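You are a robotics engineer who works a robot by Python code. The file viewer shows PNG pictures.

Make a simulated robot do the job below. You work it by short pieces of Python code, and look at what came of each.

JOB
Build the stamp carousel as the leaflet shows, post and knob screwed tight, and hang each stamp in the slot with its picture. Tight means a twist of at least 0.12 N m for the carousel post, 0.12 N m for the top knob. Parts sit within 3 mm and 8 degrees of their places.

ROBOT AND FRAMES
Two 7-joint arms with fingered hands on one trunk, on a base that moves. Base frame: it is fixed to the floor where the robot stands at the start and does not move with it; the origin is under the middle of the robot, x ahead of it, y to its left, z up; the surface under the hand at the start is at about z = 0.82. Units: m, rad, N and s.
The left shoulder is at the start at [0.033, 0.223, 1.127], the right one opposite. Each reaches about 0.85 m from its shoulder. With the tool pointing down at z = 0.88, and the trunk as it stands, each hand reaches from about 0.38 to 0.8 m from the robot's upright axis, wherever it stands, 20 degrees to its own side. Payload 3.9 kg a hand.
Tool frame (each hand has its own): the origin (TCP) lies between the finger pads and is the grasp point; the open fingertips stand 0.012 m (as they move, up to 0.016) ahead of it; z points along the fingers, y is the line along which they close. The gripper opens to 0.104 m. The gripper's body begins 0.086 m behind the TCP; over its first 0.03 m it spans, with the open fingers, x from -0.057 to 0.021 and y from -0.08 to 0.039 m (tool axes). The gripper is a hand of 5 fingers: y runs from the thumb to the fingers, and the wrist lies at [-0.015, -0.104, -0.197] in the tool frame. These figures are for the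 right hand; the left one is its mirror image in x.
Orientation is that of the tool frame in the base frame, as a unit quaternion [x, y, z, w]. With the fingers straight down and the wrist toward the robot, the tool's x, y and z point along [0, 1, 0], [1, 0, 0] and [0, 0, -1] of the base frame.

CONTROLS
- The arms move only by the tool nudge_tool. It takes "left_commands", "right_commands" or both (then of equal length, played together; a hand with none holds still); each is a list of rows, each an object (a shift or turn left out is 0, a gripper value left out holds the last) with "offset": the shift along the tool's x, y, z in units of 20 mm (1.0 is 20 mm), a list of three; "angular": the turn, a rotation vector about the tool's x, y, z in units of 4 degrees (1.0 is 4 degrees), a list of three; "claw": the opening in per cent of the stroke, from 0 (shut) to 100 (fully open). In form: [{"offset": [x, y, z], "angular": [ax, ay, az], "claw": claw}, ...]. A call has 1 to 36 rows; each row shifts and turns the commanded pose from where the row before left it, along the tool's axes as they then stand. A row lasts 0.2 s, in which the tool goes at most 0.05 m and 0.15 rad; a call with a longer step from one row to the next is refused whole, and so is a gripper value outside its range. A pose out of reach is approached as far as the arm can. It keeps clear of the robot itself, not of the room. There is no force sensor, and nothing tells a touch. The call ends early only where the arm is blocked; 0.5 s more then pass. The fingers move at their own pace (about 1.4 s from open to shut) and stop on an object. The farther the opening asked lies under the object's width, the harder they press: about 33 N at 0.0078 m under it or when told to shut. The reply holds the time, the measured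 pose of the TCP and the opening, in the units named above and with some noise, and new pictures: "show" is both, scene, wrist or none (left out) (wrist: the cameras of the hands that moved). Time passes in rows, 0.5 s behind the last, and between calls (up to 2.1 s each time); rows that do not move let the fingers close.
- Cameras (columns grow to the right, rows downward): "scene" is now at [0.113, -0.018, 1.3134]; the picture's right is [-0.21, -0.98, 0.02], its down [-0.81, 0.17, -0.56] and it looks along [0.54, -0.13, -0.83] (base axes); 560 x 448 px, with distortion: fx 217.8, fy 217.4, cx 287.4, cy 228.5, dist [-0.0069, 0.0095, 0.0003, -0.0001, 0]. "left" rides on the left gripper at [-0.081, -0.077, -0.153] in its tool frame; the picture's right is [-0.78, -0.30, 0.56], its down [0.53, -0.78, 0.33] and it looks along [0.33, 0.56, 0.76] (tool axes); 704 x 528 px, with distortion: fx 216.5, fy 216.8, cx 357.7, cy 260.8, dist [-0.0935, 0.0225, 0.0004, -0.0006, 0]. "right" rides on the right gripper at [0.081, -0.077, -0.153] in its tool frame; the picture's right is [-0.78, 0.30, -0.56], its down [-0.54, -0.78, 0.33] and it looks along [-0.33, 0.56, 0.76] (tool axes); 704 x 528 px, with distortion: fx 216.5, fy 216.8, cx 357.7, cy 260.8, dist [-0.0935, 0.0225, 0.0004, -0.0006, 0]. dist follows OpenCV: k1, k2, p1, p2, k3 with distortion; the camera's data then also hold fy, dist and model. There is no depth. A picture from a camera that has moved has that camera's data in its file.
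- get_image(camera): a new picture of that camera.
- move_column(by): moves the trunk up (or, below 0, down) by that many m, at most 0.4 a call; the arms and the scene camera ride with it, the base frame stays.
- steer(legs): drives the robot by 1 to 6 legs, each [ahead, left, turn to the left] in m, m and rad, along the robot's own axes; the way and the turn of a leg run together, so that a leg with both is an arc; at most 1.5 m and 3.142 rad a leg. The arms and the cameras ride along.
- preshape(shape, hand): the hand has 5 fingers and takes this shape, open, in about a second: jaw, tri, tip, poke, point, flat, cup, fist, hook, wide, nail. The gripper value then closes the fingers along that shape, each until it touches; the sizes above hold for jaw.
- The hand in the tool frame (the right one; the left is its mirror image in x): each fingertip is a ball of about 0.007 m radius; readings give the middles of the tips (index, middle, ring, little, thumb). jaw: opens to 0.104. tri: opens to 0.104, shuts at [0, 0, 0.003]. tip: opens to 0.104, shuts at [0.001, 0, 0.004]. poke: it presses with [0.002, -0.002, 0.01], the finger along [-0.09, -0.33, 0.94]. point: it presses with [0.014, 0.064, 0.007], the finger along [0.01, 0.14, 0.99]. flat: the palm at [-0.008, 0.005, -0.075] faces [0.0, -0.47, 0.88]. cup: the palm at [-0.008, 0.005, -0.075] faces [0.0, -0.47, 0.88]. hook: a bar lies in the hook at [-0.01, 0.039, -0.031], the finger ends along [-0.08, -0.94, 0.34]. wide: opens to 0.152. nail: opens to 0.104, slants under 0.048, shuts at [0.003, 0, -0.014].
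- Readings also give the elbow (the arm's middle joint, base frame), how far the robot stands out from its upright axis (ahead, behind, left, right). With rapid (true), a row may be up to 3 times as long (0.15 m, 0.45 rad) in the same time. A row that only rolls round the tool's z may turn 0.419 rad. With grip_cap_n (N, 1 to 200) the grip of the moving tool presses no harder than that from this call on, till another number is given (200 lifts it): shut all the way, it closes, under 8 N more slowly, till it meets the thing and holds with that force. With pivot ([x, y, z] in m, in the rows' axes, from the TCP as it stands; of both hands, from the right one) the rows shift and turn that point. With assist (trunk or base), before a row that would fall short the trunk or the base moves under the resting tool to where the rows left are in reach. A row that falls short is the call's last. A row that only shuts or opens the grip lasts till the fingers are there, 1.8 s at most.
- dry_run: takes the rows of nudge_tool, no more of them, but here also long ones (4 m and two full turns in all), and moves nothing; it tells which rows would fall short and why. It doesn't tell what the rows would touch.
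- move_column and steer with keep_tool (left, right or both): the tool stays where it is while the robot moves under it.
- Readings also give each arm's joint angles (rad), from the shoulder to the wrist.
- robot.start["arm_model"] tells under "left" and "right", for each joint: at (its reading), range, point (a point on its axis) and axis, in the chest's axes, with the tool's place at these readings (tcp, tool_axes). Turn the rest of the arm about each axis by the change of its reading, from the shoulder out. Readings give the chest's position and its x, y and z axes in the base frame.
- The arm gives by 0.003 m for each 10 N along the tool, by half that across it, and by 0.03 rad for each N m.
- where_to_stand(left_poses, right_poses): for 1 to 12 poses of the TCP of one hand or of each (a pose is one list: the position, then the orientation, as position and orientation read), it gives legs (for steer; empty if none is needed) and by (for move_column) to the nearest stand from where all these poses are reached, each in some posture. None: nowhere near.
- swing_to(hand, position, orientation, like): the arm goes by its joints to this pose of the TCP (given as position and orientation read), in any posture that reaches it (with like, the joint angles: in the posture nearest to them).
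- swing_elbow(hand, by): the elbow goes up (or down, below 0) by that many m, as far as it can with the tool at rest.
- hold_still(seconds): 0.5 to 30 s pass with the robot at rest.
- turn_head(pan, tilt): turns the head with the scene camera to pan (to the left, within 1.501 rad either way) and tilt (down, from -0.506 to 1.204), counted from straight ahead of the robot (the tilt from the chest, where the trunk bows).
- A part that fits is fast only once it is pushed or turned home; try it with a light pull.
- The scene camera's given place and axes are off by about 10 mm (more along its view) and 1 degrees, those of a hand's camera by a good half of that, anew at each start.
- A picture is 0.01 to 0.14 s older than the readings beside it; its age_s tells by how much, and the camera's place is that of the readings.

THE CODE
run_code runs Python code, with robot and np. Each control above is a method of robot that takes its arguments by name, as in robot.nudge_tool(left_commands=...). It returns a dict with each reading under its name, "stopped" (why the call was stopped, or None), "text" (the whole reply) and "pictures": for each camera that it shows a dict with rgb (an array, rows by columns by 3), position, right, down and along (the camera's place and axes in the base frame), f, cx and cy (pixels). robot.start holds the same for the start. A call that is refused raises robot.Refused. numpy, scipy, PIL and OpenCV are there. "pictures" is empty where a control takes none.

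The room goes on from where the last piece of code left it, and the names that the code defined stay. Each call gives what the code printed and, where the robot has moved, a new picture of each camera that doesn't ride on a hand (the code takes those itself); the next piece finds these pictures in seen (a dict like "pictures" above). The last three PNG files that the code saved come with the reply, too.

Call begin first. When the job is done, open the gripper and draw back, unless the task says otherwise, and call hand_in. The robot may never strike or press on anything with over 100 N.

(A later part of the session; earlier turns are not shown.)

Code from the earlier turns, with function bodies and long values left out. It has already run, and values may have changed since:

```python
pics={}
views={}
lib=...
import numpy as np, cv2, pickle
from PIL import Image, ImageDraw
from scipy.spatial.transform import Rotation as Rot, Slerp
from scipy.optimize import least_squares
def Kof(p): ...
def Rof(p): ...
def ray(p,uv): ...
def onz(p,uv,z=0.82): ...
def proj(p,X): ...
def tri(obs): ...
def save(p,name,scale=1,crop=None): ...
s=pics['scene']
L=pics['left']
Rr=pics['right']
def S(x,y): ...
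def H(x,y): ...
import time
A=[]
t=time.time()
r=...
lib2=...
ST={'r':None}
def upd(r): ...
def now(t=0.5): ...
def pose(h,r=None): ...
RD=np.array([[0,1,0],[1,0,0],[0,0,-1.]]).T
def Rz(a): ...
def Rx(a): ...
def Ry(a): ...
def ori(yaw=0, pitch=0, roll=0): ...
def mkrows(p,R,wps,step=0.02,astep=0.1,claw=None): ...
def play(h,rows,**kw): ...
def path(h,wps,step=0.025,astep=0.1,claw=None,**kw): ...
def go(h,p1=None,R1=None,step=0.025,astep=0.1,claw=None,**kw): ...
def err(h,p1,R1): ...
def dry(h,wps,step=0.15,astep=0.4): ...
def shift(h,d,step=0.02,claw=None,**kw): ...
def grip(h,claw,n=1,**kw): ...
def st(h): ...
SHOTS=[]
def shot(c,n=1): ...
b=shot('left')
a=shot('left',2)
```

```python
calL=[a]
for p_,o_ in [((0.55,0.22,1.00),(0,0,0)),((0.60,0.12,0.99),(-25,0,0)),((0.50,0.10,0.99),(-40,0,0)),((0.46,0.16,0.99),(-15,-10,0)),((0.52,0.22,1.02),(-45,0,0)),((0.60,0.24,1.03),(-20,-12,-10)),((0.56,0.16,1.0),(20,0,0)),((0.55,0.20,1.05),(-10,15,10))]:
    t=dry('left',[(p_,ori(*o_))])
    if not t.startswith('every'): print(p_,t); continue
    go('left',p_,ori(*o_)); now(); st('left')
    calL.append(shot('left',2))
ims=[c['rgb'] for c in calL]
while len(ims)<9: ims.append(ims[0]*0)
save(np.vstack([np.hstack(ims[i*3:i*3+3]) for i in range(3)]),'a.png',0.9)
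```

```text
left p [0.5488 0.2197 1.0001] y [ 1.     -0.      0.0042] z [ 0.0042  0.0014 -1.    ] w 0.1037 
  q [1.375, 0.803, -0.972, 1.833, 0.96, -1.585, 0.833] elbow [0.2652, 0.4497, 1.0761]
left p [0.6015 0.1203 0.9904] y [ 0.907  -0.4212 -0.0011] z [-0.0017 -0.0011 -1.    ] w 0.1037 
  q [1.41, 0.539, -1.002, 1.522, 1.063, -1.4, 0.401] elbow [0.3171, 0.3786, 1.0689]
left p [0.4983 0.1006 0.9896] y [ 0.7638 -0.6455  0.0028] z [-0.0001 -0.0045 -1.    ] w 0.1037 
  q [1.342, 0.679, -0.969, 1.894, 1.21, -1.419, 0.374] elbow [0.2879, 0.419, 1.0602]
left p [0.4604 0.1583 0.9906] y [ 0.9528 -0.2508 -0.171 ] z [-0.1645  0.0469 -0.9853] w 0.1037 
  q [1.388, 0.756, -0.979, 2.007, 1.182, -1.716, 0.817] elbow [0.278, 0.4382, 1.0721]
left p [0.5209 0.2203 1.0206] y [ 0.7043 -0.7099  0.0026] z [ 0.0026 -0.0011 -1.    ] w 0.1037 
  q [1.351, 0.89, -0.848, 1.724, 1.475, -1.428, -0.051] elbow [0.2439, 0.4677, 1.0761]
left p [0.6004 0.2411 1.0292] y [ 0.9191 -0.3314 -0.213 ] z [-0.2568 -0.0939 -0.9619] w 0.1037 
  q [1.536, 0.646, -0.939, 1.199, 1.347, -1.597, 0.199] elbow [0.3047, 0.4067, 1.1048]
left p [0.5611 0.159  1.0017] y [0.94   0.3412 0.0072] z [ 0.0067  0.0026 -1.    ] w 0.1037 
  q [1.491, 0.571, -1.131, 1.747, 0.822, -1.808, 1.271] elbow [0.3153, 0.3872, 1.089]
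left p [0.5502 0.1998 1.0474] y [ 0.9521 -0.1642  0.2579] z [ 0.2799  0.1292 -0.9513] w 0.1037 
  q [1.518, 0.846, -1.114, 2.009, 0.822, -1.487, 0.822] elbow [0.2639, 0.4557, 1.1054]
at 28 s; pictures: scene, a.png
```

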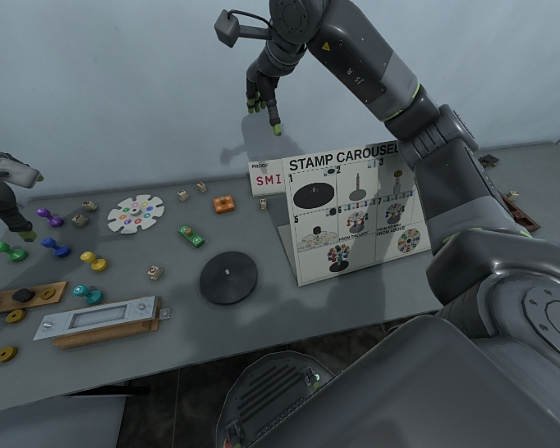

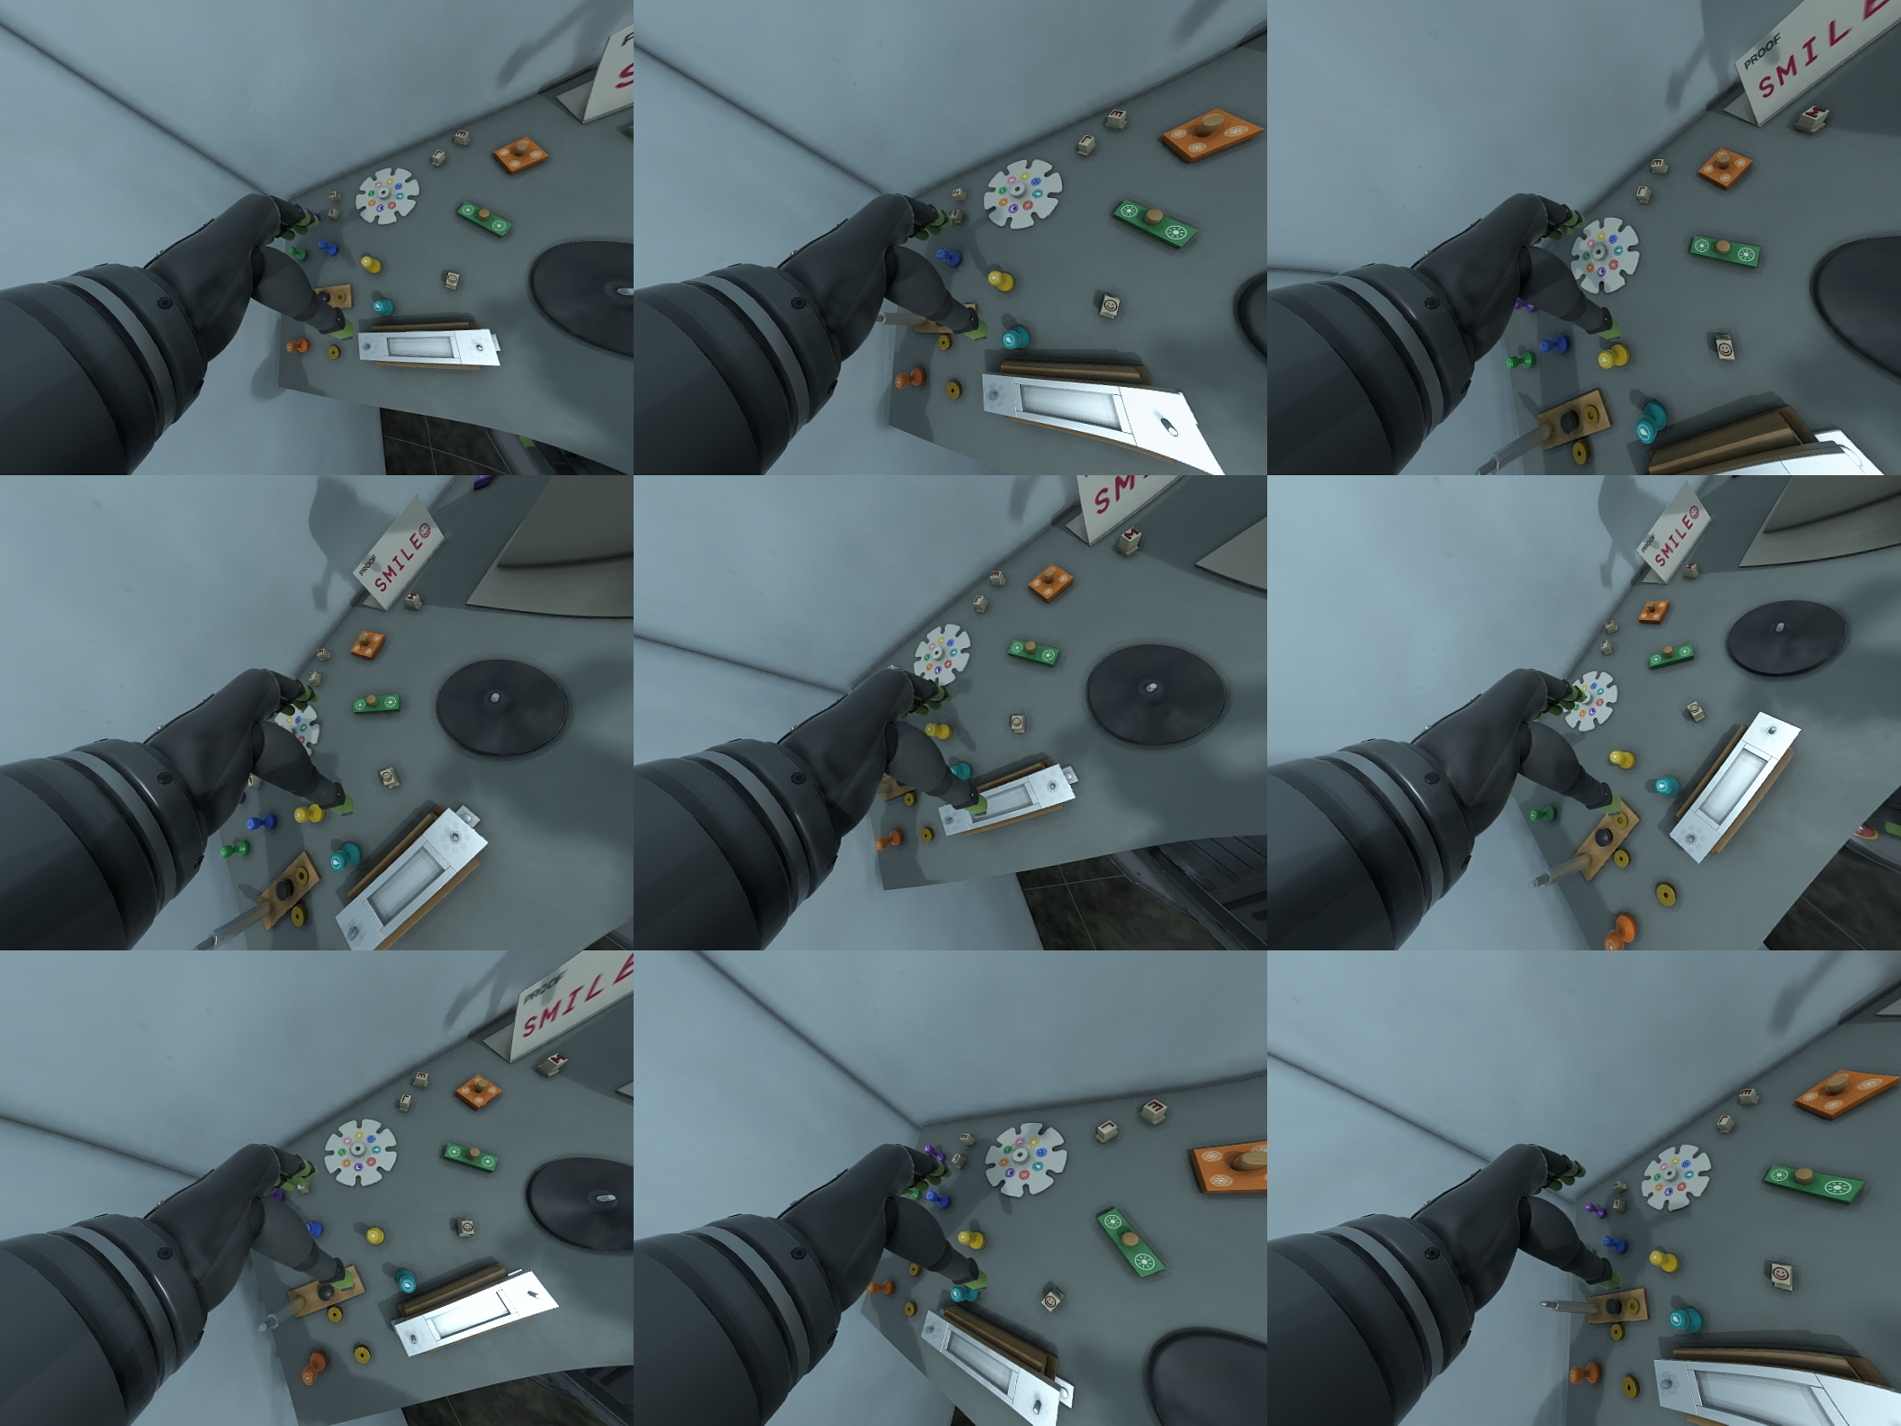

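```python
lib3=r'''
CAL={'left':np.zeros(6),'right':np.zeros(6),'scene':np.zeros(6)}
def corr(p,c):
    raw=p['raw']; R=Rof(raw)
    q=dict(p); R2=R@Rot.from_rotvec(c[3:6]).as_matrix()
    q['position']=raw['position']+R@c[:3]; q['right'],q['down'],q['along']=R2.T
    return q
def fix(p):
    p.update(corr(p,CAL[p['cam']])); return p
def planeimg(p,o,ex,ey,W,Hh,res,mask=None):
    u,v=np.meshgrid(np.arange(W),np.arange(Hh))
    X=np.array(o)+u[...,None]*res*np.array(ex)+v[...,None]*res*np.array(ey)
    c=(X.reshape(-1,3)-p['position'])@Rof(p)
    uv=proj(p,X.reshape(-1,3)); bad=(c[:,2]<0.01)|(np.hypot(c[:,0],c[:,1])>2.6*c[:,2]); uv[bad]=-10
    uv=uv.reshape(Hh,W,2).astype(np.float32)
    im=cv2.remap(p['rgb'],uv[...,0],uv[...,1],cv2.INTER_CUBIC)
    m=np.full(p['rgb'].shape[:2],255,np.uint8) if mask is None else mask
    return im,cv2.remap(m,uv[...,0],uv[...,1],cv2.INTER_NEAREST),uv
def ortho(p,cx,cy,hx,hy,z,res=0.0005,mask=None):
    # picture up = +x, left = +y
    return planeimg(p,(cx+hx,cy+hy,z),(0,-1,0),(-1,0,0),int(2*hy/res),int(2*hx/res),res,mask)
def grid(im,cx,cy,hx,hy,res,d=0.05):
    im=im.copy()
    for x in np.arange(np.ceil((cx-hx)/d)*d,cx+hx,d):
        v=int(round((cx+hx-x)/res)); cv2.line(im,(0,v),(im.shape[1],v),(255,255,0),1); cv2.putText(im,'%.3f'%x,(2,v-2),0,0.45,(255,255,0),1)
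    for y in np.arange(np.ceil((cy-hy)/d)*d,cy+hy,d):
        u=int(round((cy+hy-y)/res)); cv2.line(im,(u,0),(u,im.shape[0]),(255,255,0),1); cv2.putText(im,'%.3f'%y,(u+2,12),0,0.45,(255,255,0),1)
    return im
mL=np.full((528,704),255,np.uint8)
cv2.fillPoly(mL,[np.array([(0,305),(110,283),(160,280),(270,205),(305,208),(360,235),(355,262),(330,280),(400,350),(400,385),(365,385),(280,345),(240,400),(230,450),(150,528),(0,528)])],0)
mR=np.ascontiguousarray(mL[:,::-1]); mR=cv2.erode(mR,np.ones((15,15),np.uint8))
MASK={'left':mL,'right':mR,'scene':None}
def feats(p,reg,z,res=0.0007):
    im,m,uv=ortho(p,*reg,z,res,MASK[p['cam']])
    m=cv2.erode(m,np.ones((15,15),np.uint8))
    g=cv2.cvtColor(im,cv2.COLOR_RGB2GRAY)
    kp,de=cv2.SIFT_create(contrastThreshold=0.02).detectAndCompute(g,m)
    xy=np.array([k.pt for k in kp],np.float32)-0.25; an=np.array([k.angle for k in kp]); sz=np.array([k.size for k in kp])
    puv=np.c_[cv2.remap(uv[...,0],xy[:,0][None],xy[:,1][None],cv2.INTER_LINEAR)[0],cv2.remap(uv[...,1],xy[:,0][None],xy[:,1][None],cv2.INTER_LINEAR)[0]]
    return dict(xy=xy*res,an=an,de=de,uv=puv,sz=sz*res)
def match(F,G,rad=0.04):
    D=np.linalg.norm(F['de'][:,None]-G['de'][None],axis=2)
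    ok=(np.linalg.norm(F['xy'][:,None]-G['xy'][None],axis=2)<rad)&(np.abs((F['an'][:,None]-G['an'][None]+180)%360-180)<20)&(np.abs(np.log(F['sz'][:,None]/G['sz'][None]))<0.35)&(F['sz'][:,None]<0.015)
    D=np.where(ok,D,1e4); out=[]
    for i in range(len(D)):
        j=np.argsort(D[i])[:2]
        if D[i,j[0]]<200 and D[i,j[0]]<0.75*D[i,j[1]] and np.argmin(D[:,j[0]])==i: out.append((i,j[0]))
    return np.array(out).reshape(-1,2)
def camray(p,uv):
    d=ray(p,np.array(uv).reshape(-1,2)); return d@Rof(p)
def pairres(P,pairs,getc):
    out=[];Xs=[]
    Q=[corr(p,getc(p)) for p in P]; RR=[Rof(q) for q in Q]
    for i,j,a,b in pairs:
        d1=a@RR[i].T; d2=b@RR[j].T; t=Q[j]['position']-Q[i]['position']
        n=np.cross(d1,d2); nn=np.linalg.norm(n,axis=1)
        s1=np.einsum('ij,ij->i',np.cross(t,d2),n)/nn**2; s2=np.einsum('ij,ij->i',np.cross(t,d1),n)/nn**2
        out.append((n@t)/nn/np.sqrt(s1**2+s2**2)*217); Xs.append(Q[i]['position']+d1*s1[:,None])
    return np.concatenate(out),np.concatenate(Xs)
'''
open('lib3.py','w').write(lib3); exec(lib3)
reg=(0.55,0.1,0.3,0.42)
F=[feats(p,reg,0.825) for p in calL]
pairs=[]
for i in range(len(F)):
    for j in range(i+1,len(F)):
        m=match(F[i],F[j])
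        if len(m): pairs.append((i,j,camray(calL[i],F[i]['uv'][m[:,0]]),camray(calL[j],F[j]['uv'][m[:,1]])))
print([len(p[2]) for p in pairs])
r0,_=pairres(calL,pairs,lambda p:np.zeros(6)); print(np.median(np.abs(r0)))
sol=least_squares(lambda c:np.r_[pairres(calL,pairs,lambda p:c)[0],c[:3]/0.01*.3,c[3:]/0.02*.3],np.zeros(6),loss='soft_l1',f_scale=0.3,x_scale=0.01)
r1,X=pairres(calL,pairs,lambda p:sol.x); print(sol.x,np.median(np.abs(r1)))
print(np.sqrt(np.diag(np.linalg.inv(sol.jac.T@sol.jac)))*0.4)
print(np.histogram(X[np.abs(r1)<0.5,2],np.arange(0.78,0.90,0.004)))
```

```text
[133, 87, 46, 124, 88, 109, 79, 104, 98, 28, 73, 66, 110, 113, 162, 39, 91, 53, 105, 95, 111, 91, 61, 28, 23, 38, 61, 80, 59, 85, 96, 35, 62, 79, 91, 96]
0.4921634745021936
[-0.0027  0.0014 -0.0025 -0.0021  0.0125 -0.0004] 0.23798407835275145
[0.0003 0.0003 0.0002 0.0006 0.0005 0.0004]
(array([  3,   6,  11,   6,  17,  20,  25, 100, 174, 241, 334, 262, 307, 214, 143,  76,  85,  27,  14,  13,   5,  32,  47,  74,  69,  11,   3,   6,
         0]), array([0.78 , 0.784, 0.788, 0.792, 0.796, 0.8  , 0.804, 0.808, 0.812, 0.816, 0.82 , 0.824, 0.828, 0.832, 0.836, 0.84 , 0.844, 0.848, 0.852, 0.856,
       0.86 , 0.864, 0.868, 0.872, 0.876, 0.88 , 0.884, 0.888, 0.892, 0.896]))
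at 28 s; pictures: none, as the robot has not moved
```

```python
CAL['left']=sol.x.copy()
for p in SHOTS: fix(p)
reg=(0.56,0.12,0.3,0.42)
ims=[ortho(p,*reg,0.815,0.0006,mL) for p in calL]
A=np.array([i[0] for i in ims],float); A[np.array([i[1] for i in ims])==0]=np.nan
import warnings; warnings.simplefilter('ignore')
M=np.nan_to_num(np.nanmedian(A,0)).astype(np.uint8)
save(grid(M,*reg,0.0006),'a.png')
# table height from its front edge / corner
save(calL[0],'b.png',3,(300,250,704,528)); save(calL[4],'c.png',3,(250,250,704,528))
```

```text
at 28 s; pictures: a.png, b.png, c.png
```

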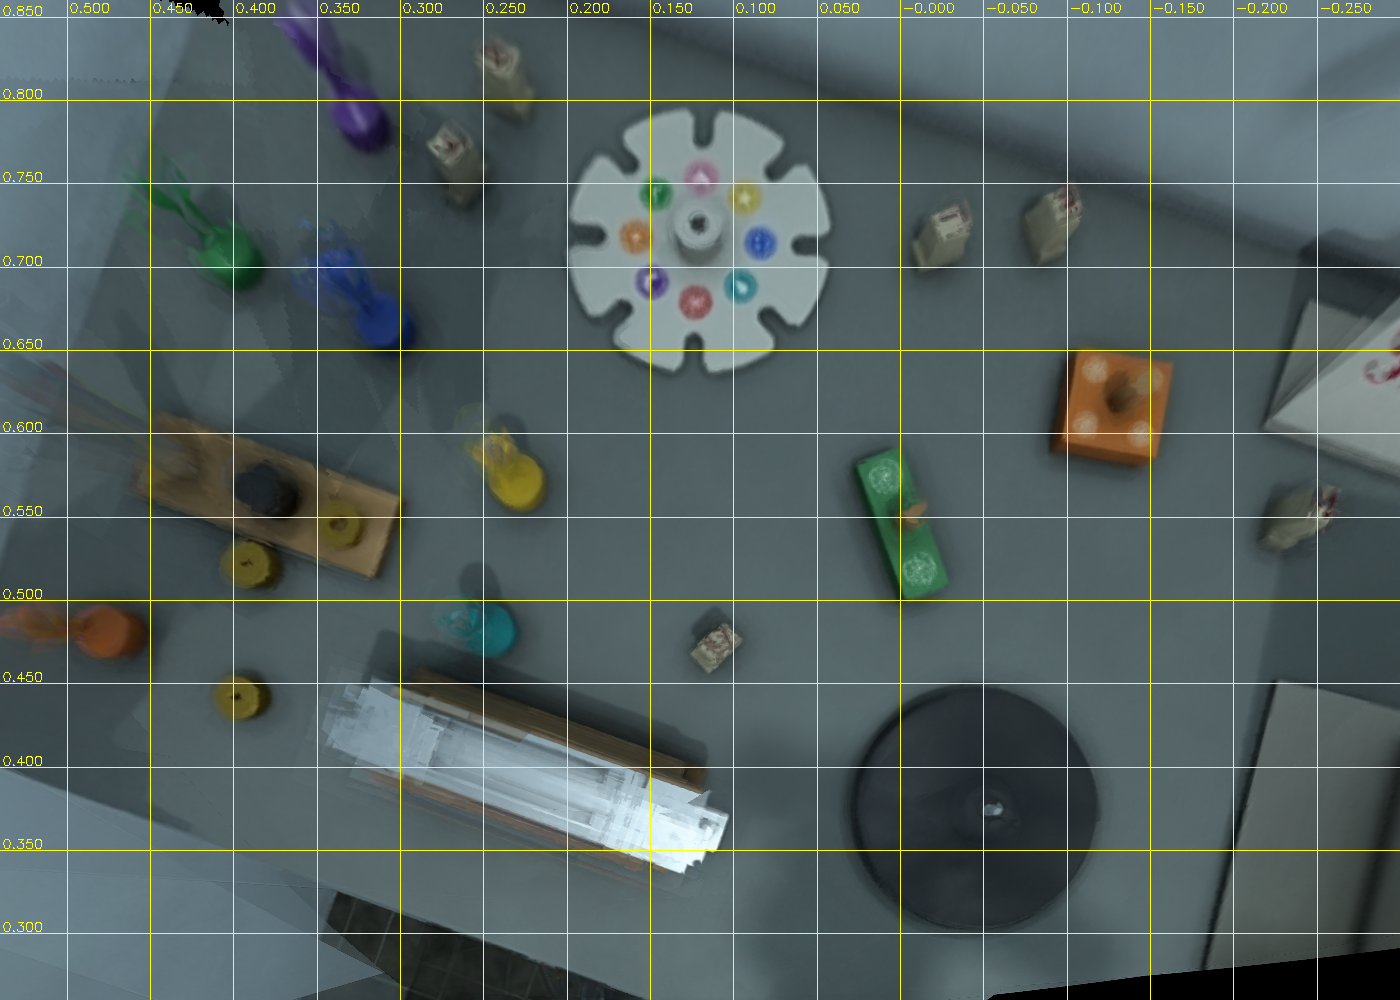

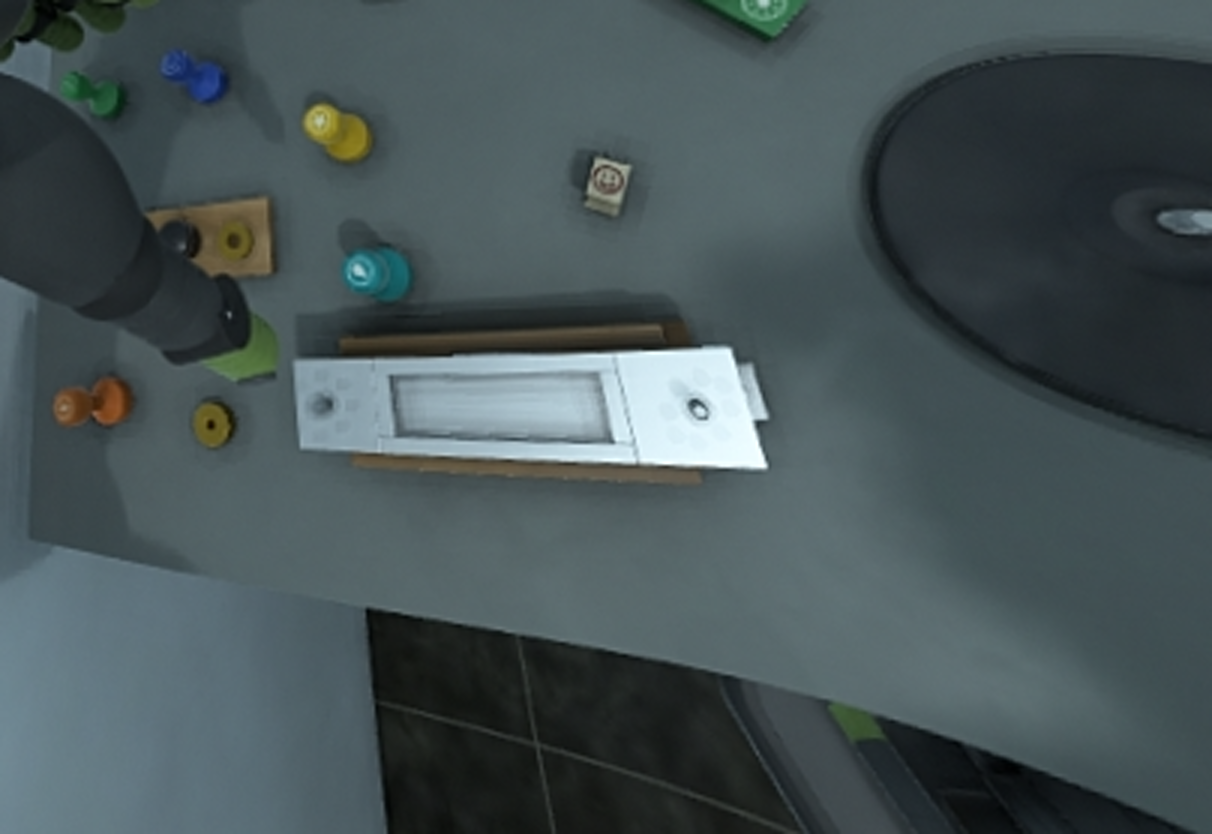

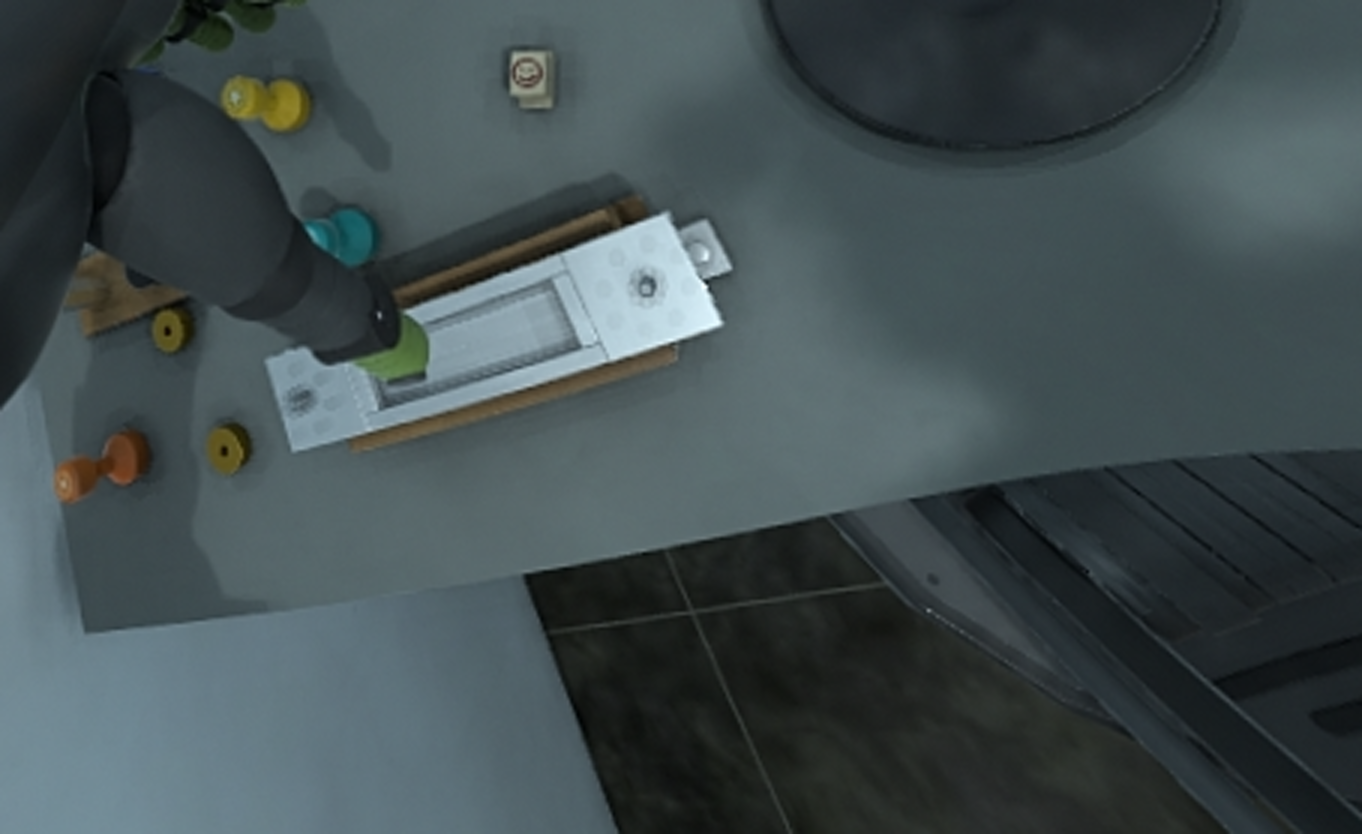

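```python
print(tri([(calL[0],(300+28/3-.33,250+538/3-.33)),(calL[4],(250+85/3-.33,250+633/3-.33))]))
r=upd(robot.move_column(by=0.12)); print(r['text'])
V=[]
for i,(p,t) in enumerate([(1.5,0.55),(-1.5,0.55),(-0.7,0.75),(-0.3,0.9)]):
    upd(robot.turn_head(pan=p,tilt=t)); V.append(shot('scene',2))
save(np.hstack([V[0]['rgb'],V[1]['rgb']]),'a.png',1.6)
save(V[2],'b.png',2.5)
save(shot('right',2),'c.png',1.5)
```

```text
(array([0.4143, 0.5871, 0.8082]), [0.06, 0.07])
time_s: 30.0
left_position: [0.5488, 0.2001, 1.1666]
left_orientation: [0.749, 0.644, 0.149, 0.047]
left_gripper_width: 0.1037
left_shape: jaw
left_fingertips: [[-0.0057, 0.0586, 0.0028], [0.0109, 0.0587, 0.0045], [0.028, 0.0603, 0.0003], [0.0426, 0.0567, -0.0192], [-0.0003, -0.0587, 0.0017]]
left_joint angles: [1.169, 0.681, -0.761, 1.934, 0.653, -1.607, 0.602]
left_elbow: [0.2565, 0.4214, 1.1584]
right_position: [0.5515, -0.2476, 1.2079]
right_orientation: [0.707, 0.707, 0.001, 0.001]
right_gripper_width: 0.1034
right_shape: jaw
right_fingertips: [[0.0062, 0.0578, 0.0027], [-0.0112, 0.0586, 0.0034], [-0.0278, 0.0584, 0.0006], [-0.0426, 0.0573, -0.0194], [-0.0003, -0.0594, 0.0021]]
right_joint angles: [1.604, 0.81, -1.114, 1.627, -1.983, 1.574, -2.424]
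right_elbow: [0.2472, -0.4471, 1.2659]
trunk travel left (down, up): [-0.364, 0.027]
robot x, y, heading: [-0.0023, 0.0017, -0.002]
stands out: [0.628, 0.322, 0.497, 0.526]
chest position: [-0.026, -0.0008, 1.25]
chest axes: [[1.0, 0.0, -0.0052], [0.0, 1.0, 0.0003], [0.0052, -0.0003, 1.0]]
head pan, tilt: [-0.548, 0.85]
at 38 s; pictures: scene, a.png, b.png, c.png
```

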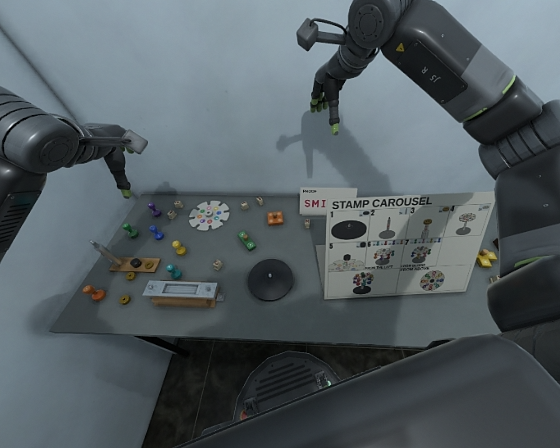

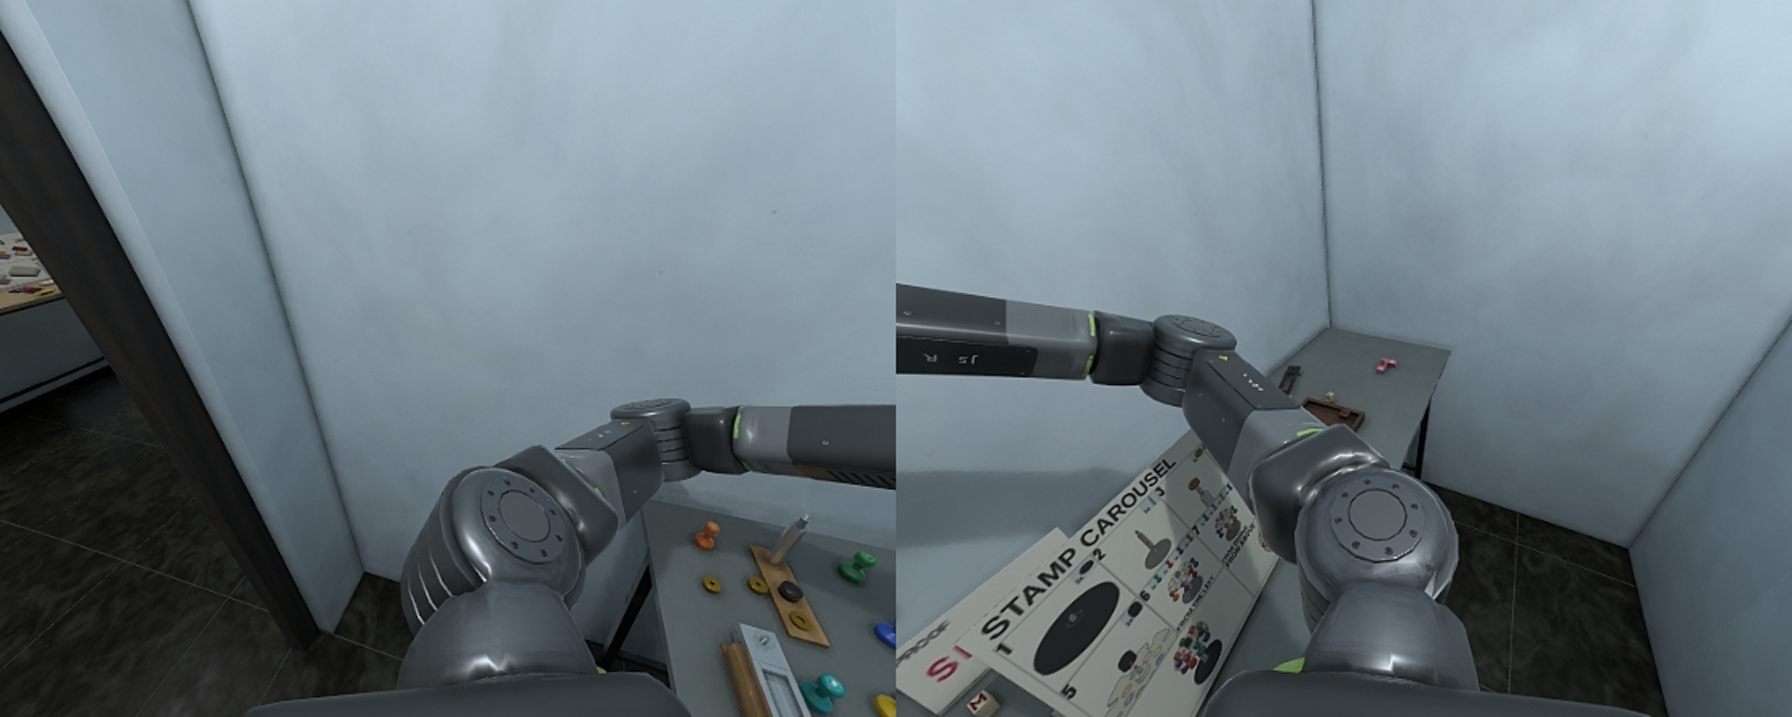

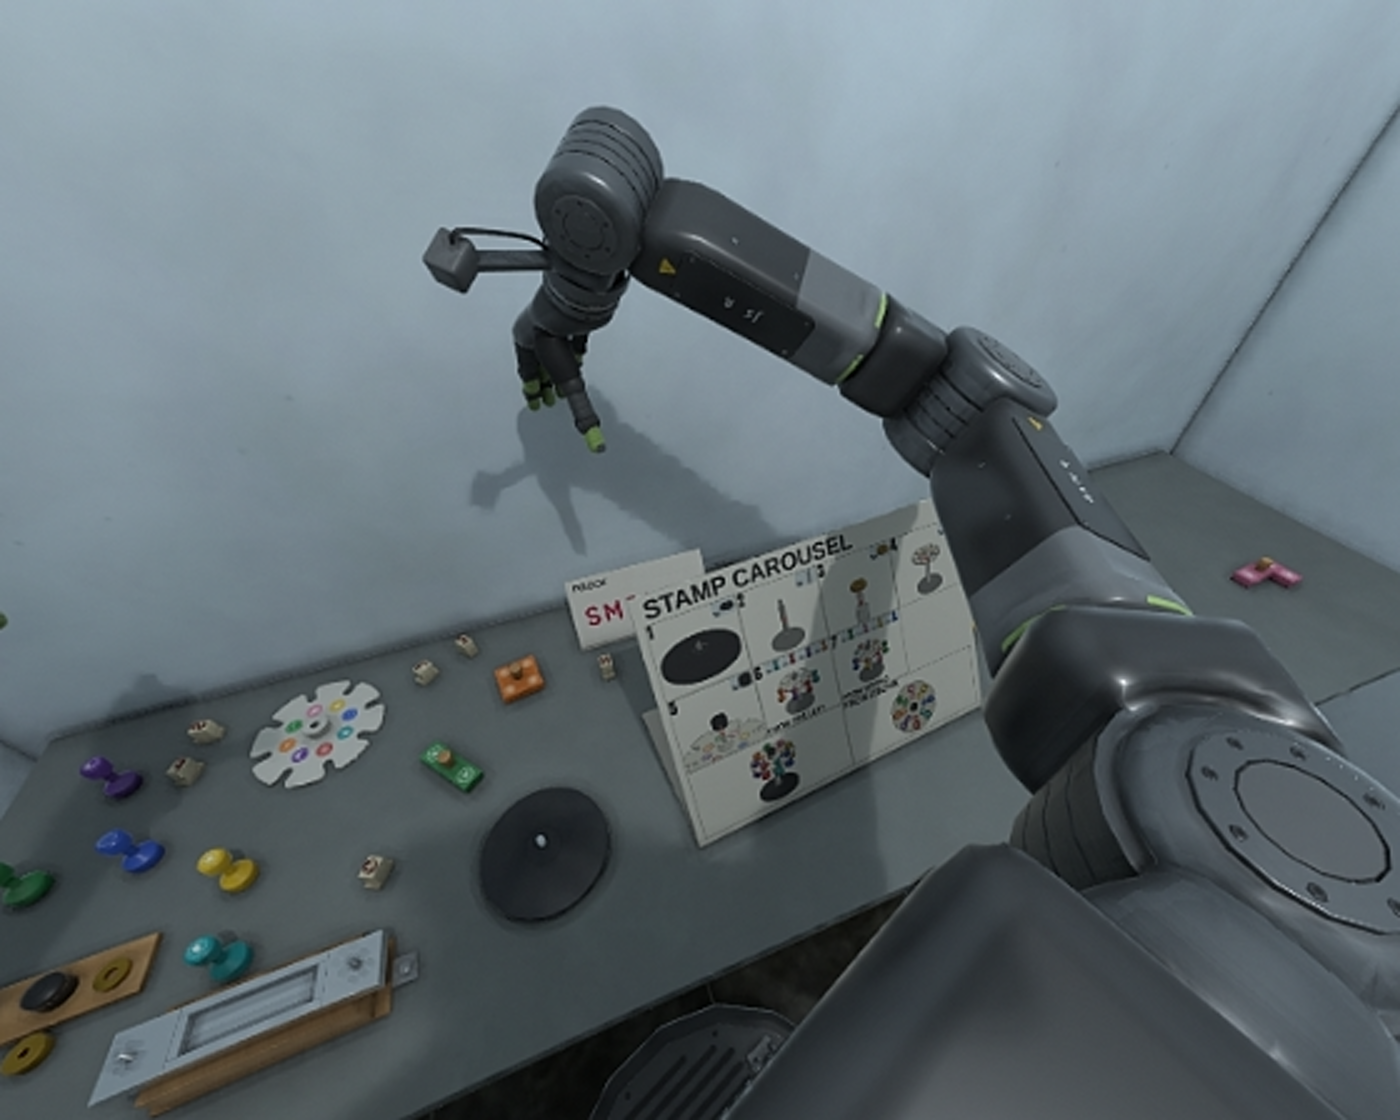

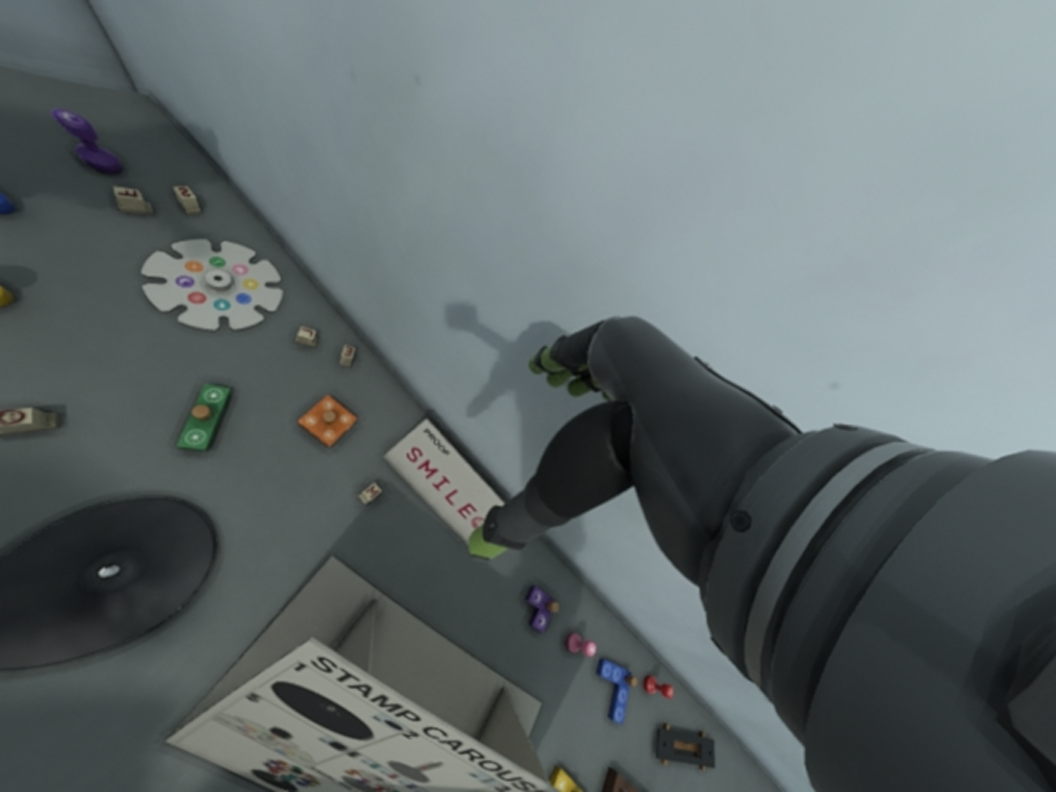

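```python
calR=[SHOTS[-1]]
for p_,o_ in [((0.56,-0.20,1.15),(15,0,0)),((0.56,-0.10,1.10),(35,0,0)),((0.58,-0.06,1.02),(20,0,0)),((0.58,-0.04,1.0),(50,0,0)),((0.52,-0.08,1.08),(30,10,0)),((0.58,-0.12,1.12),(10,-10,10)),((0.55,-0.22,1.2),(0,0,0))]:
    t=dry('right',[(p_,ori(*o_))])
    if not t.startswith('every'): print(p_,t); continue
    if len(calR)==1: go('left',(0.52,0.32,1.17),ori(0))
    go('right',p_,ori(*o_)); now(); st('right')
    calR.append(shot('right',2))
ims=[c['rgb'] for c in calR]
while len(ims)<9: ims.append(ims[0]*0)
save(np.vstack([np.hstack(ims[i*3:i*3+3]) for i in range(3)]),'a.png',0.7)
calS=[V[2],V[3]]
for (p,t) in [(0.3,0.9),(0,1.1),(0,0.7)]:
    upd(robot.turn_head(pan=p,tilt=t)); calS.append(shot('scene',2))
P=calL+calR+calS
reg=(0.55,0.1,0.3,0.42)
F=[feats(p,reg,0.818) for p in P]
pairs=[]
for i in range(len(F)):
    for j in range(i+1,len(F)):
        if P[i]['cam']=='scene': continue
        m=match(F[i],F[j])
        if len(m): pairs.append((i,j,camray(P[i],F[i]['uv'][m[:,0]]),camray(P[j],F[j]['uv'][m[:,1]])))
ix={'left':0,'right':6,'scene':12}
pri=np.tile([30,30,30,15,15,15],3)
sol=least_squares(lambda c:np.r_[pairres(P,pairs,lambda p:c[ix[p['cam']]:ix[p['cam']]+6])[0],c*pri],np.r_[CAL['left'],np.zeros(12)],loss='soft_l1',f_scale=0.3,x_scale=0.01)
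print(sol.x.reshape(3,6)); print((np.sqrt(np.diag(np.linalg.inv(sol.jac.T@sol.jac)))*0.4).reshape(3,6))
for a_ in ix:
  for b_ in ix:
    pp=[q for q in pairs if P[q[0]]['cam']==a_ and P[q[1]]['cam']==b_]
    if pp:
        rr=pairres(P,pp,lambda p:sol.x[ix[p['cam']]:ix[p['cam']]+6])[0]; print(a_,b_,len(rr),np.median(np.abs(rr)))
```

```text
right p [ 0.5591 -0.1989  1.1526] y [ 0.9672  0.2538 -0.0072] z [-0.0068 -0.0023 -1.    ] w 0.1034 
  q [1.491, 0.768, -1.136, 1.634, -1.953, 1.405, -2.592] elbow [0.2599, -0.4379, 1.2387]
right p [ 0.5591 -0.0998  1.0979] y [0.8194 0.5732 0.0017] z [-0.0017  0.0054 -1.    ] w 0.1034 
  q [1.405, 0.6, -1.178, 1.574, -1.913, 1.243, -2.824] elbow [0.2874, -0.3945, 1.2114]
right p [ 0.5806 -0.061   1.0195] y [0.9359 0.3521 0.0039] z [ 0.0044 -0.0006 -1.    ] w 0.1035 
  q [1.316, 0.461, -1.286, 1.499, -2.21, 1.194, -2.468] elbow [0.3018, -0.3518, 1.1796]
(0.58, -0.04, 1.0) right hand would fall short: row 2 (row 2: joint 7 at its end (1 is at the shoulder); short by 0.004 m and 0.07 rad; another posture of the arm reaches the last pose; with assist the robot looks for a place from which the rows are in reach)
right fingertips at the last pose, as now bent (base frame): [[0.613, 0.009, 0.998], [0.627, -0.001, 0.997], [0.64, -0.012, 1.002], [0.65, -0.024, 1.021], [0.542, -0.084, 1.0]]
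right p [ 0.5182 -0.0799  1.0822] y [0.854  0.4905 0.1733] z [ 0.1508  0.0854 -0.9849] w 0.1035 
  q [1.314, 0.707, -1.215, 1.902, -2.192, 1.14, -2.466] elbow [0.2617, -0.4189, 1.1909]
right p [ 0.5799 -0.1199  1.1209] y [ 0.9701  0.1709 -0.1726] z [-0.1967  0.1363 -0.9709] w 0.1035 
  q [1.487, 0.527, -1.175, 1.363, -1.883, 1.424, -2.466] elbow [0.3035, -0.3714, 1.2352]
right p [ 0.5515 -0.2208  1.1984] y [ 1.     -0.0057 -0.    ] z [ 0.      0.0028 -1.    ] w 0.1035 
  q [1.588, 0.764, -1.134, 1.655, -2.014, 1.576, -2.347] elbow [0.2577, -0.4353, 1.2677]
[[-0.0038  0.0012 -0.0029 -0.0035  0.0132 -0.0002]
 [ 0.0079  0.0029 -0.0045 -0.0132  0.0158  0.0084]
 [-0.0122 -0.0038 -0.0121 -0.0042 -0.0131  0.0066]]
[[0.0002 0.0002 0.0002 0.0005 0.0004 0.0003]
 [0.0002 0.0003 0.0003 0.0007 0.0005 0.0003]
 [0.0008 0.0005 0.0003 0.0005 0.0009 0.0003]]
left left 2937 0.24159365649849926
left right 1879 0.24417567668843304
left scene 1482 0.14907437912182112
right right 1853 0.16173962964802402
right scene 413 0.2145298858010875
at 57 s; pictures: scene, a.png
```

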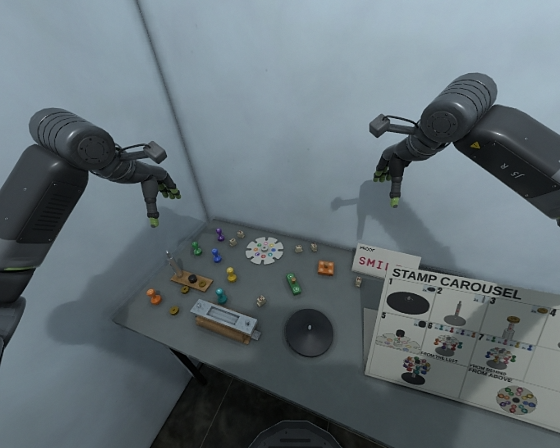

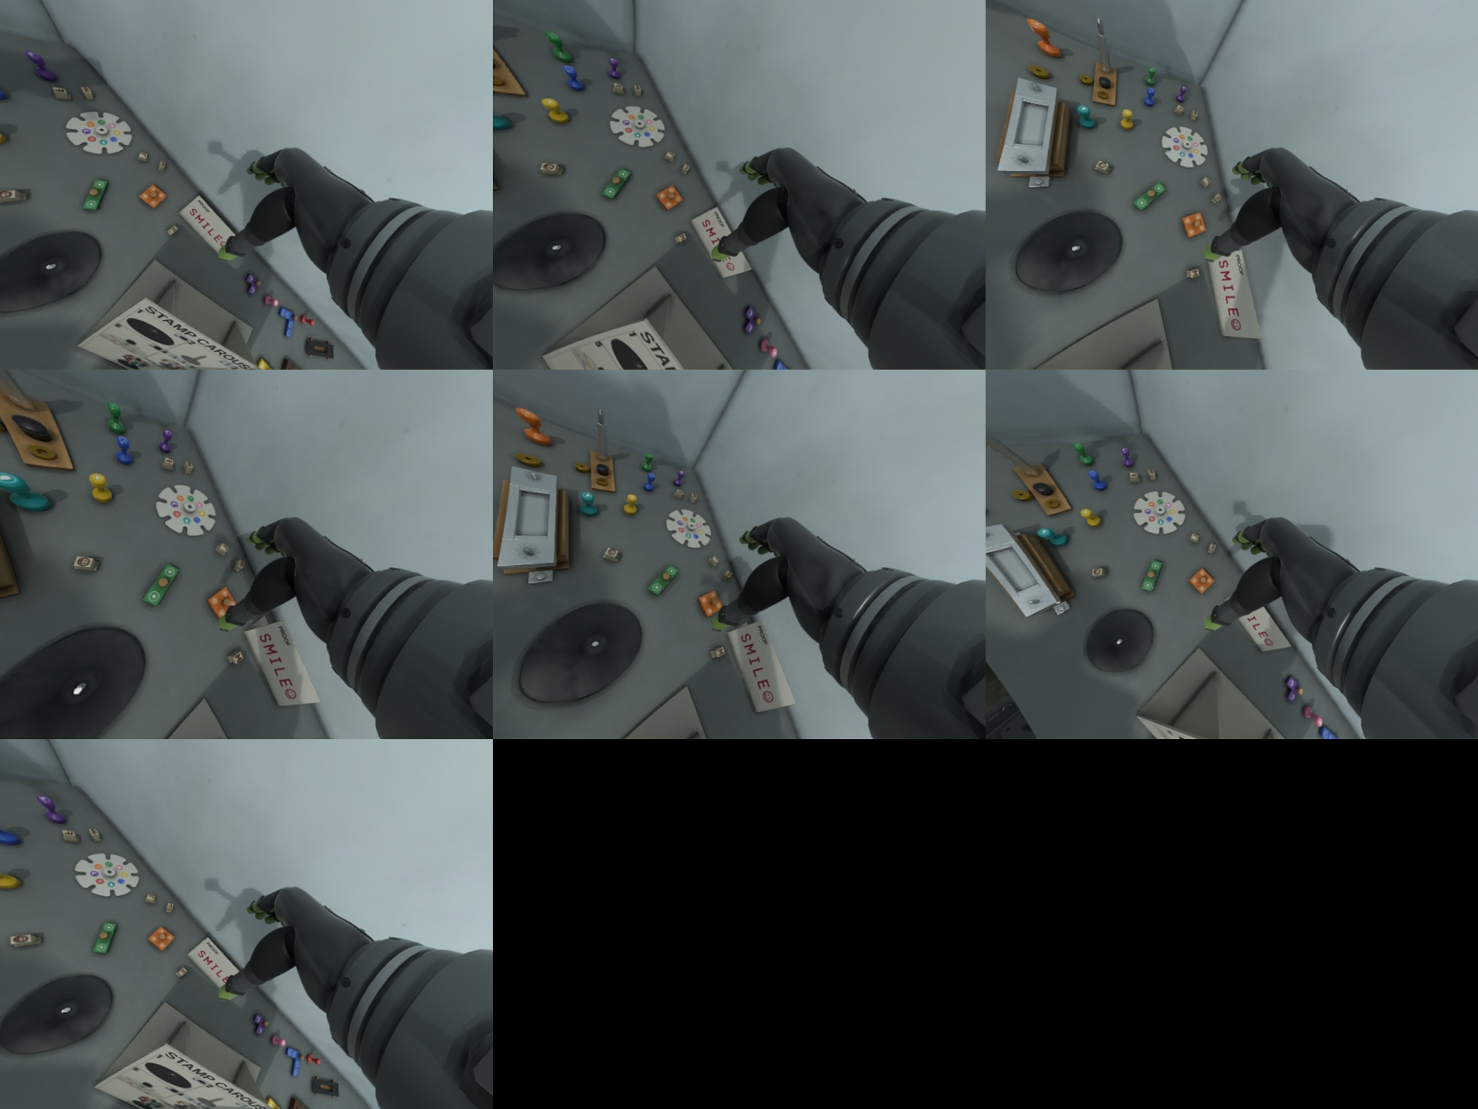

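```python
for k in ix: CAL[k]=sol.x[ix[k]:ix[k]+6].copy()
for p in SHOTS: fix(p)
ZT=0.81
def VV(x,y): return (x/1.6-.2,y/1.6-.2)
pts={'room corner left-back':onz(V[0],VV(363,572),0),'door jamb':onz(V[0],VV(333,633),0),'door jamb2':onz(V[0],VV(303,650),0),
'room corner right-back':onz(V[1],VV(1630-896,547),0),'rb wall':onz(V[1],VV(1657-896,716),0),'table RF':onz(V[1],VV(1451-896,350),ZT),'table RB':onz(V[1],VV(1331-896,327),ZT),
'table LF':tri([(calL[0],(300+28/3-.33,250+538/3-.33)),(calL[4],(250+85/3-.33,250+633/3-.33))])[0],'table LB':onz(V[3],(141,192),ZT)}
d=pts['table LF']-pts['table RF']; TH=np.degrees(np.arctan2(d[1],d[0]))-90; print(TH)
def toT(p): return Rz(-TH)@np.array(p,float)
def frT(p): return Rz(TH)@np.array(p,float)
for k,v in pts.items(): print(k,v,toT(v))
def C(x,y): return (x/1.5-.17,y/1.5-.17)
def B(x,y): return (x/2.5-.3,y/2.5-.3)
for n,o in dict(TL=[(calR[0],C(313,638)),(V[2],B(632,595))],BL=[(calR[0],C(167,741)),(V[2],B(700,847))],proofTL=[(calR[0],C(427,420)),(V[2],B(565,583))]).items():
    X,e=tri(o); print(n,X,toT(X),e)
for n,uv in dict(pink=(575,643),red=(651,683)).items(): print(n,onz(calR[0],C(*uv),ZT+.005),toT(onz(calR[0],C(*uv),ZT+.005)))
print('BR',toT(onz(V[3],(467,292),ZT)))
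for n,p in dict(base=(0.376,-0.045,0),post=(0.58,0.435,0),plate=(0.715,0.12,0),orange=(0.48,0.47,0),purple=(0.785,0.32,0),green=(0.703,0.40,0)).items(): print(n,toT(p))
```

```text
-19.486635538216163
room corner left-back [-0.3913  0.8995  0.    ] [-0.669   0.7174  0.    ]
door jamb [-0.4628  0.6895  0.    ] [-0.6663  0.4957  0.    ]
door jamb2 [-0.5557  0.6462  0.    ] [-0.7395  0.4238  0.    ]
room corner right-back [-1.1007 -1.0617  0.    ] [-0.6835 -1.3681  0.    ]
rb wall [-0.8643 -0.5178  0.    ] [-0.6421 -0.7765  0.    ]
table RF [-0.2623 -1.3244  0.81  ] [ 0.1945 -1.336   0.81  ]
table RB [ 0.2421 -1.5041  0.81  ] [ 0.73   -1.3372  0.81  ]
table LF [0.4139 0.5865 0.8102] [0.1945 0.691  0.8102]
table LB [0.9483 0.3992 0.81  ] [0.7608 0.6927 0.81  ]
TL [ 0.4121 -0.2143  1.0867] [ 0.46   -0.0645  1.0867] [3.27, 1.33]
BL [ 0.2638 -0.1733  0.8285] [ 0.3065 -0.0754  0.8285] [0.17, 0.09]
proofTL [ 0.6528 -0.2338  0.9125] [ 0.6934 -0.0027  0.9125] [0.07, 0.04]
pink [ 0.4413 -0.6797  0.815 ] [ 0.6428 -0.4936  0.815 ]
red [ 0.4074 -0.9147  0.815 ] [ 0.6891 -0.7264  0.815 ]
BR [ 0.3503 -0.5116  0.81  ]
base [0.3695 0.083  0.    ]
post [0.4017 0.6036 0.    ]
plate [0.634  0.3516 0.    ]
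orange [0.2957 0.6032 0.    ]
purple [0.6333 0.5635 0.    ]
green [0.5293 0.6116 0.    ]
at 57 s; pictures: none, as the robot has not moved
```

```python
lib4=r'''
TH=-19.5; G=Rz(-TH)
def pose(h,r=None):
    r=r or ST['r']
    return G@np.array(r[h+'_position'],float),G@Rot.from_quat(r[h+'_orientation']).as_matrix()
def corr(p,c):
    raw=p['raw']; R=G@Rof(raw)
    q=dict(p); R2=R@Rot.from_rotvec(c[3:6]).as_matrix()
    q['position']=G@raw['position']+R@c[:3]; q['right'],q['down'],q['along']=R2.T
    return q
def base():
    x,y,a=ST['r']['robot x, y, heading']; p=G@np.array([x,y,0]); return np.array([p[0],p[1],np.degrees(a)-TH])
def drive(x,y,a=0,**kw):
    b=base(); d=Rz(-b[2])@np.array([x-b[0],y-b[1],0]); legs=[]
    if np.linalg.norm(d)>0.004: legs.append([float(d[0]),float(d[1]),0.0])
    if abs(a-b[2])>0.4: legs.append([0.0,0.0,float(np.radians(a-b[2]))])
    if legs:
        r=upd(robot.steer(legs=legs,**kw))
        if r['stopped']: print('STOPPED',r['stopped'])
    print('base',base(),'out',ST['r']['stands out'])
def st(h):
    r=ST['r'];p,R=pose(h)
    print(h,'p',p,'y',R[:,1],'z',R[:,2],'w',r[h+'_gripper_width'],'\n  q',r[h+'_joint angles'],'elbow',G@r[h+'_elbow'])
def frame(y,z):
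    z=np.array(z,float); z/=np.linalg.norm(z); y=np.array(y,float); y-=z*(y@z); y/=np.linalg.norm(y)
    return np.array([np.cross(y,z),y,z]).T
def head(pan,tilt): upd(robot.turn_head(pan=pan,tilt=tilt))
def lookat(X):
    b=base(); c=G@np.array(ST['r']['chest position'])+np.array([0,0,0.19])+Rz(b[2])@np.array([0.1,0,0])
    d=Rz(-b[2])@(np.array(X)-c)
    bow=np.arcsin(-ST['r']['chest axes'][0][2])
    head(float(np.clip(np.arctan2(d[1],d[0]),-1.5,1.5)),float(np.clip(np.arctan2(-d[2],np.hypot(d[0],d[1]))-bow,-.5,1.2)))
def column(by,**kw):
    r=upd(robot.move_column(by=by,**kw))
    if r['stopped']: print('STOPPED',r['stopped'])
    print('chest',G@r['chest position'],r['trunk travel left (down, up)'],r['stands out'])
'''
open('lib4.py','w').write(lib4); exec(lib4)
for p in SHOTS: fix(p)
drive(base()[0],base()[1],0)
drive(-0.18,-0.2,0)
st('left');st('right')
lookat((0.4,-0.28,0.92))
a=shot('scene',3); save(a,'a.png',2.5)
```

```text
base [ 0.0012 -0.0003  0.0194] out [0.627, 0.32, 0.546, 0.514]
base [-0.1837 -0.1964  0.0194] out [0.628, 0.32, 0.546, 0.514]
left p [0.3395 0.1209 1.1694] y [ 1.     -0.0023 -0.0049] z [-0.0049  0.0035 -1.    ] w 0.1037 
  q [1.155, 0.866, -0.574, 1.749, 0.983, -1.721, 0.503] elbow [0.0381 0.2662 1.181 ]
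right p [ 0.3718 -0.4176  1.1988] y [ 1.     -0.0051  0.    ] z [ 0.  0. -1.] w 0.1035 
  q [1.588, 0.764, -1.134, 1.653, -2.014, 1.576, -2.349] elbow [ 0.0782 -0.6334  1.2665]
at 63 s; pictures: scene, a.png
```

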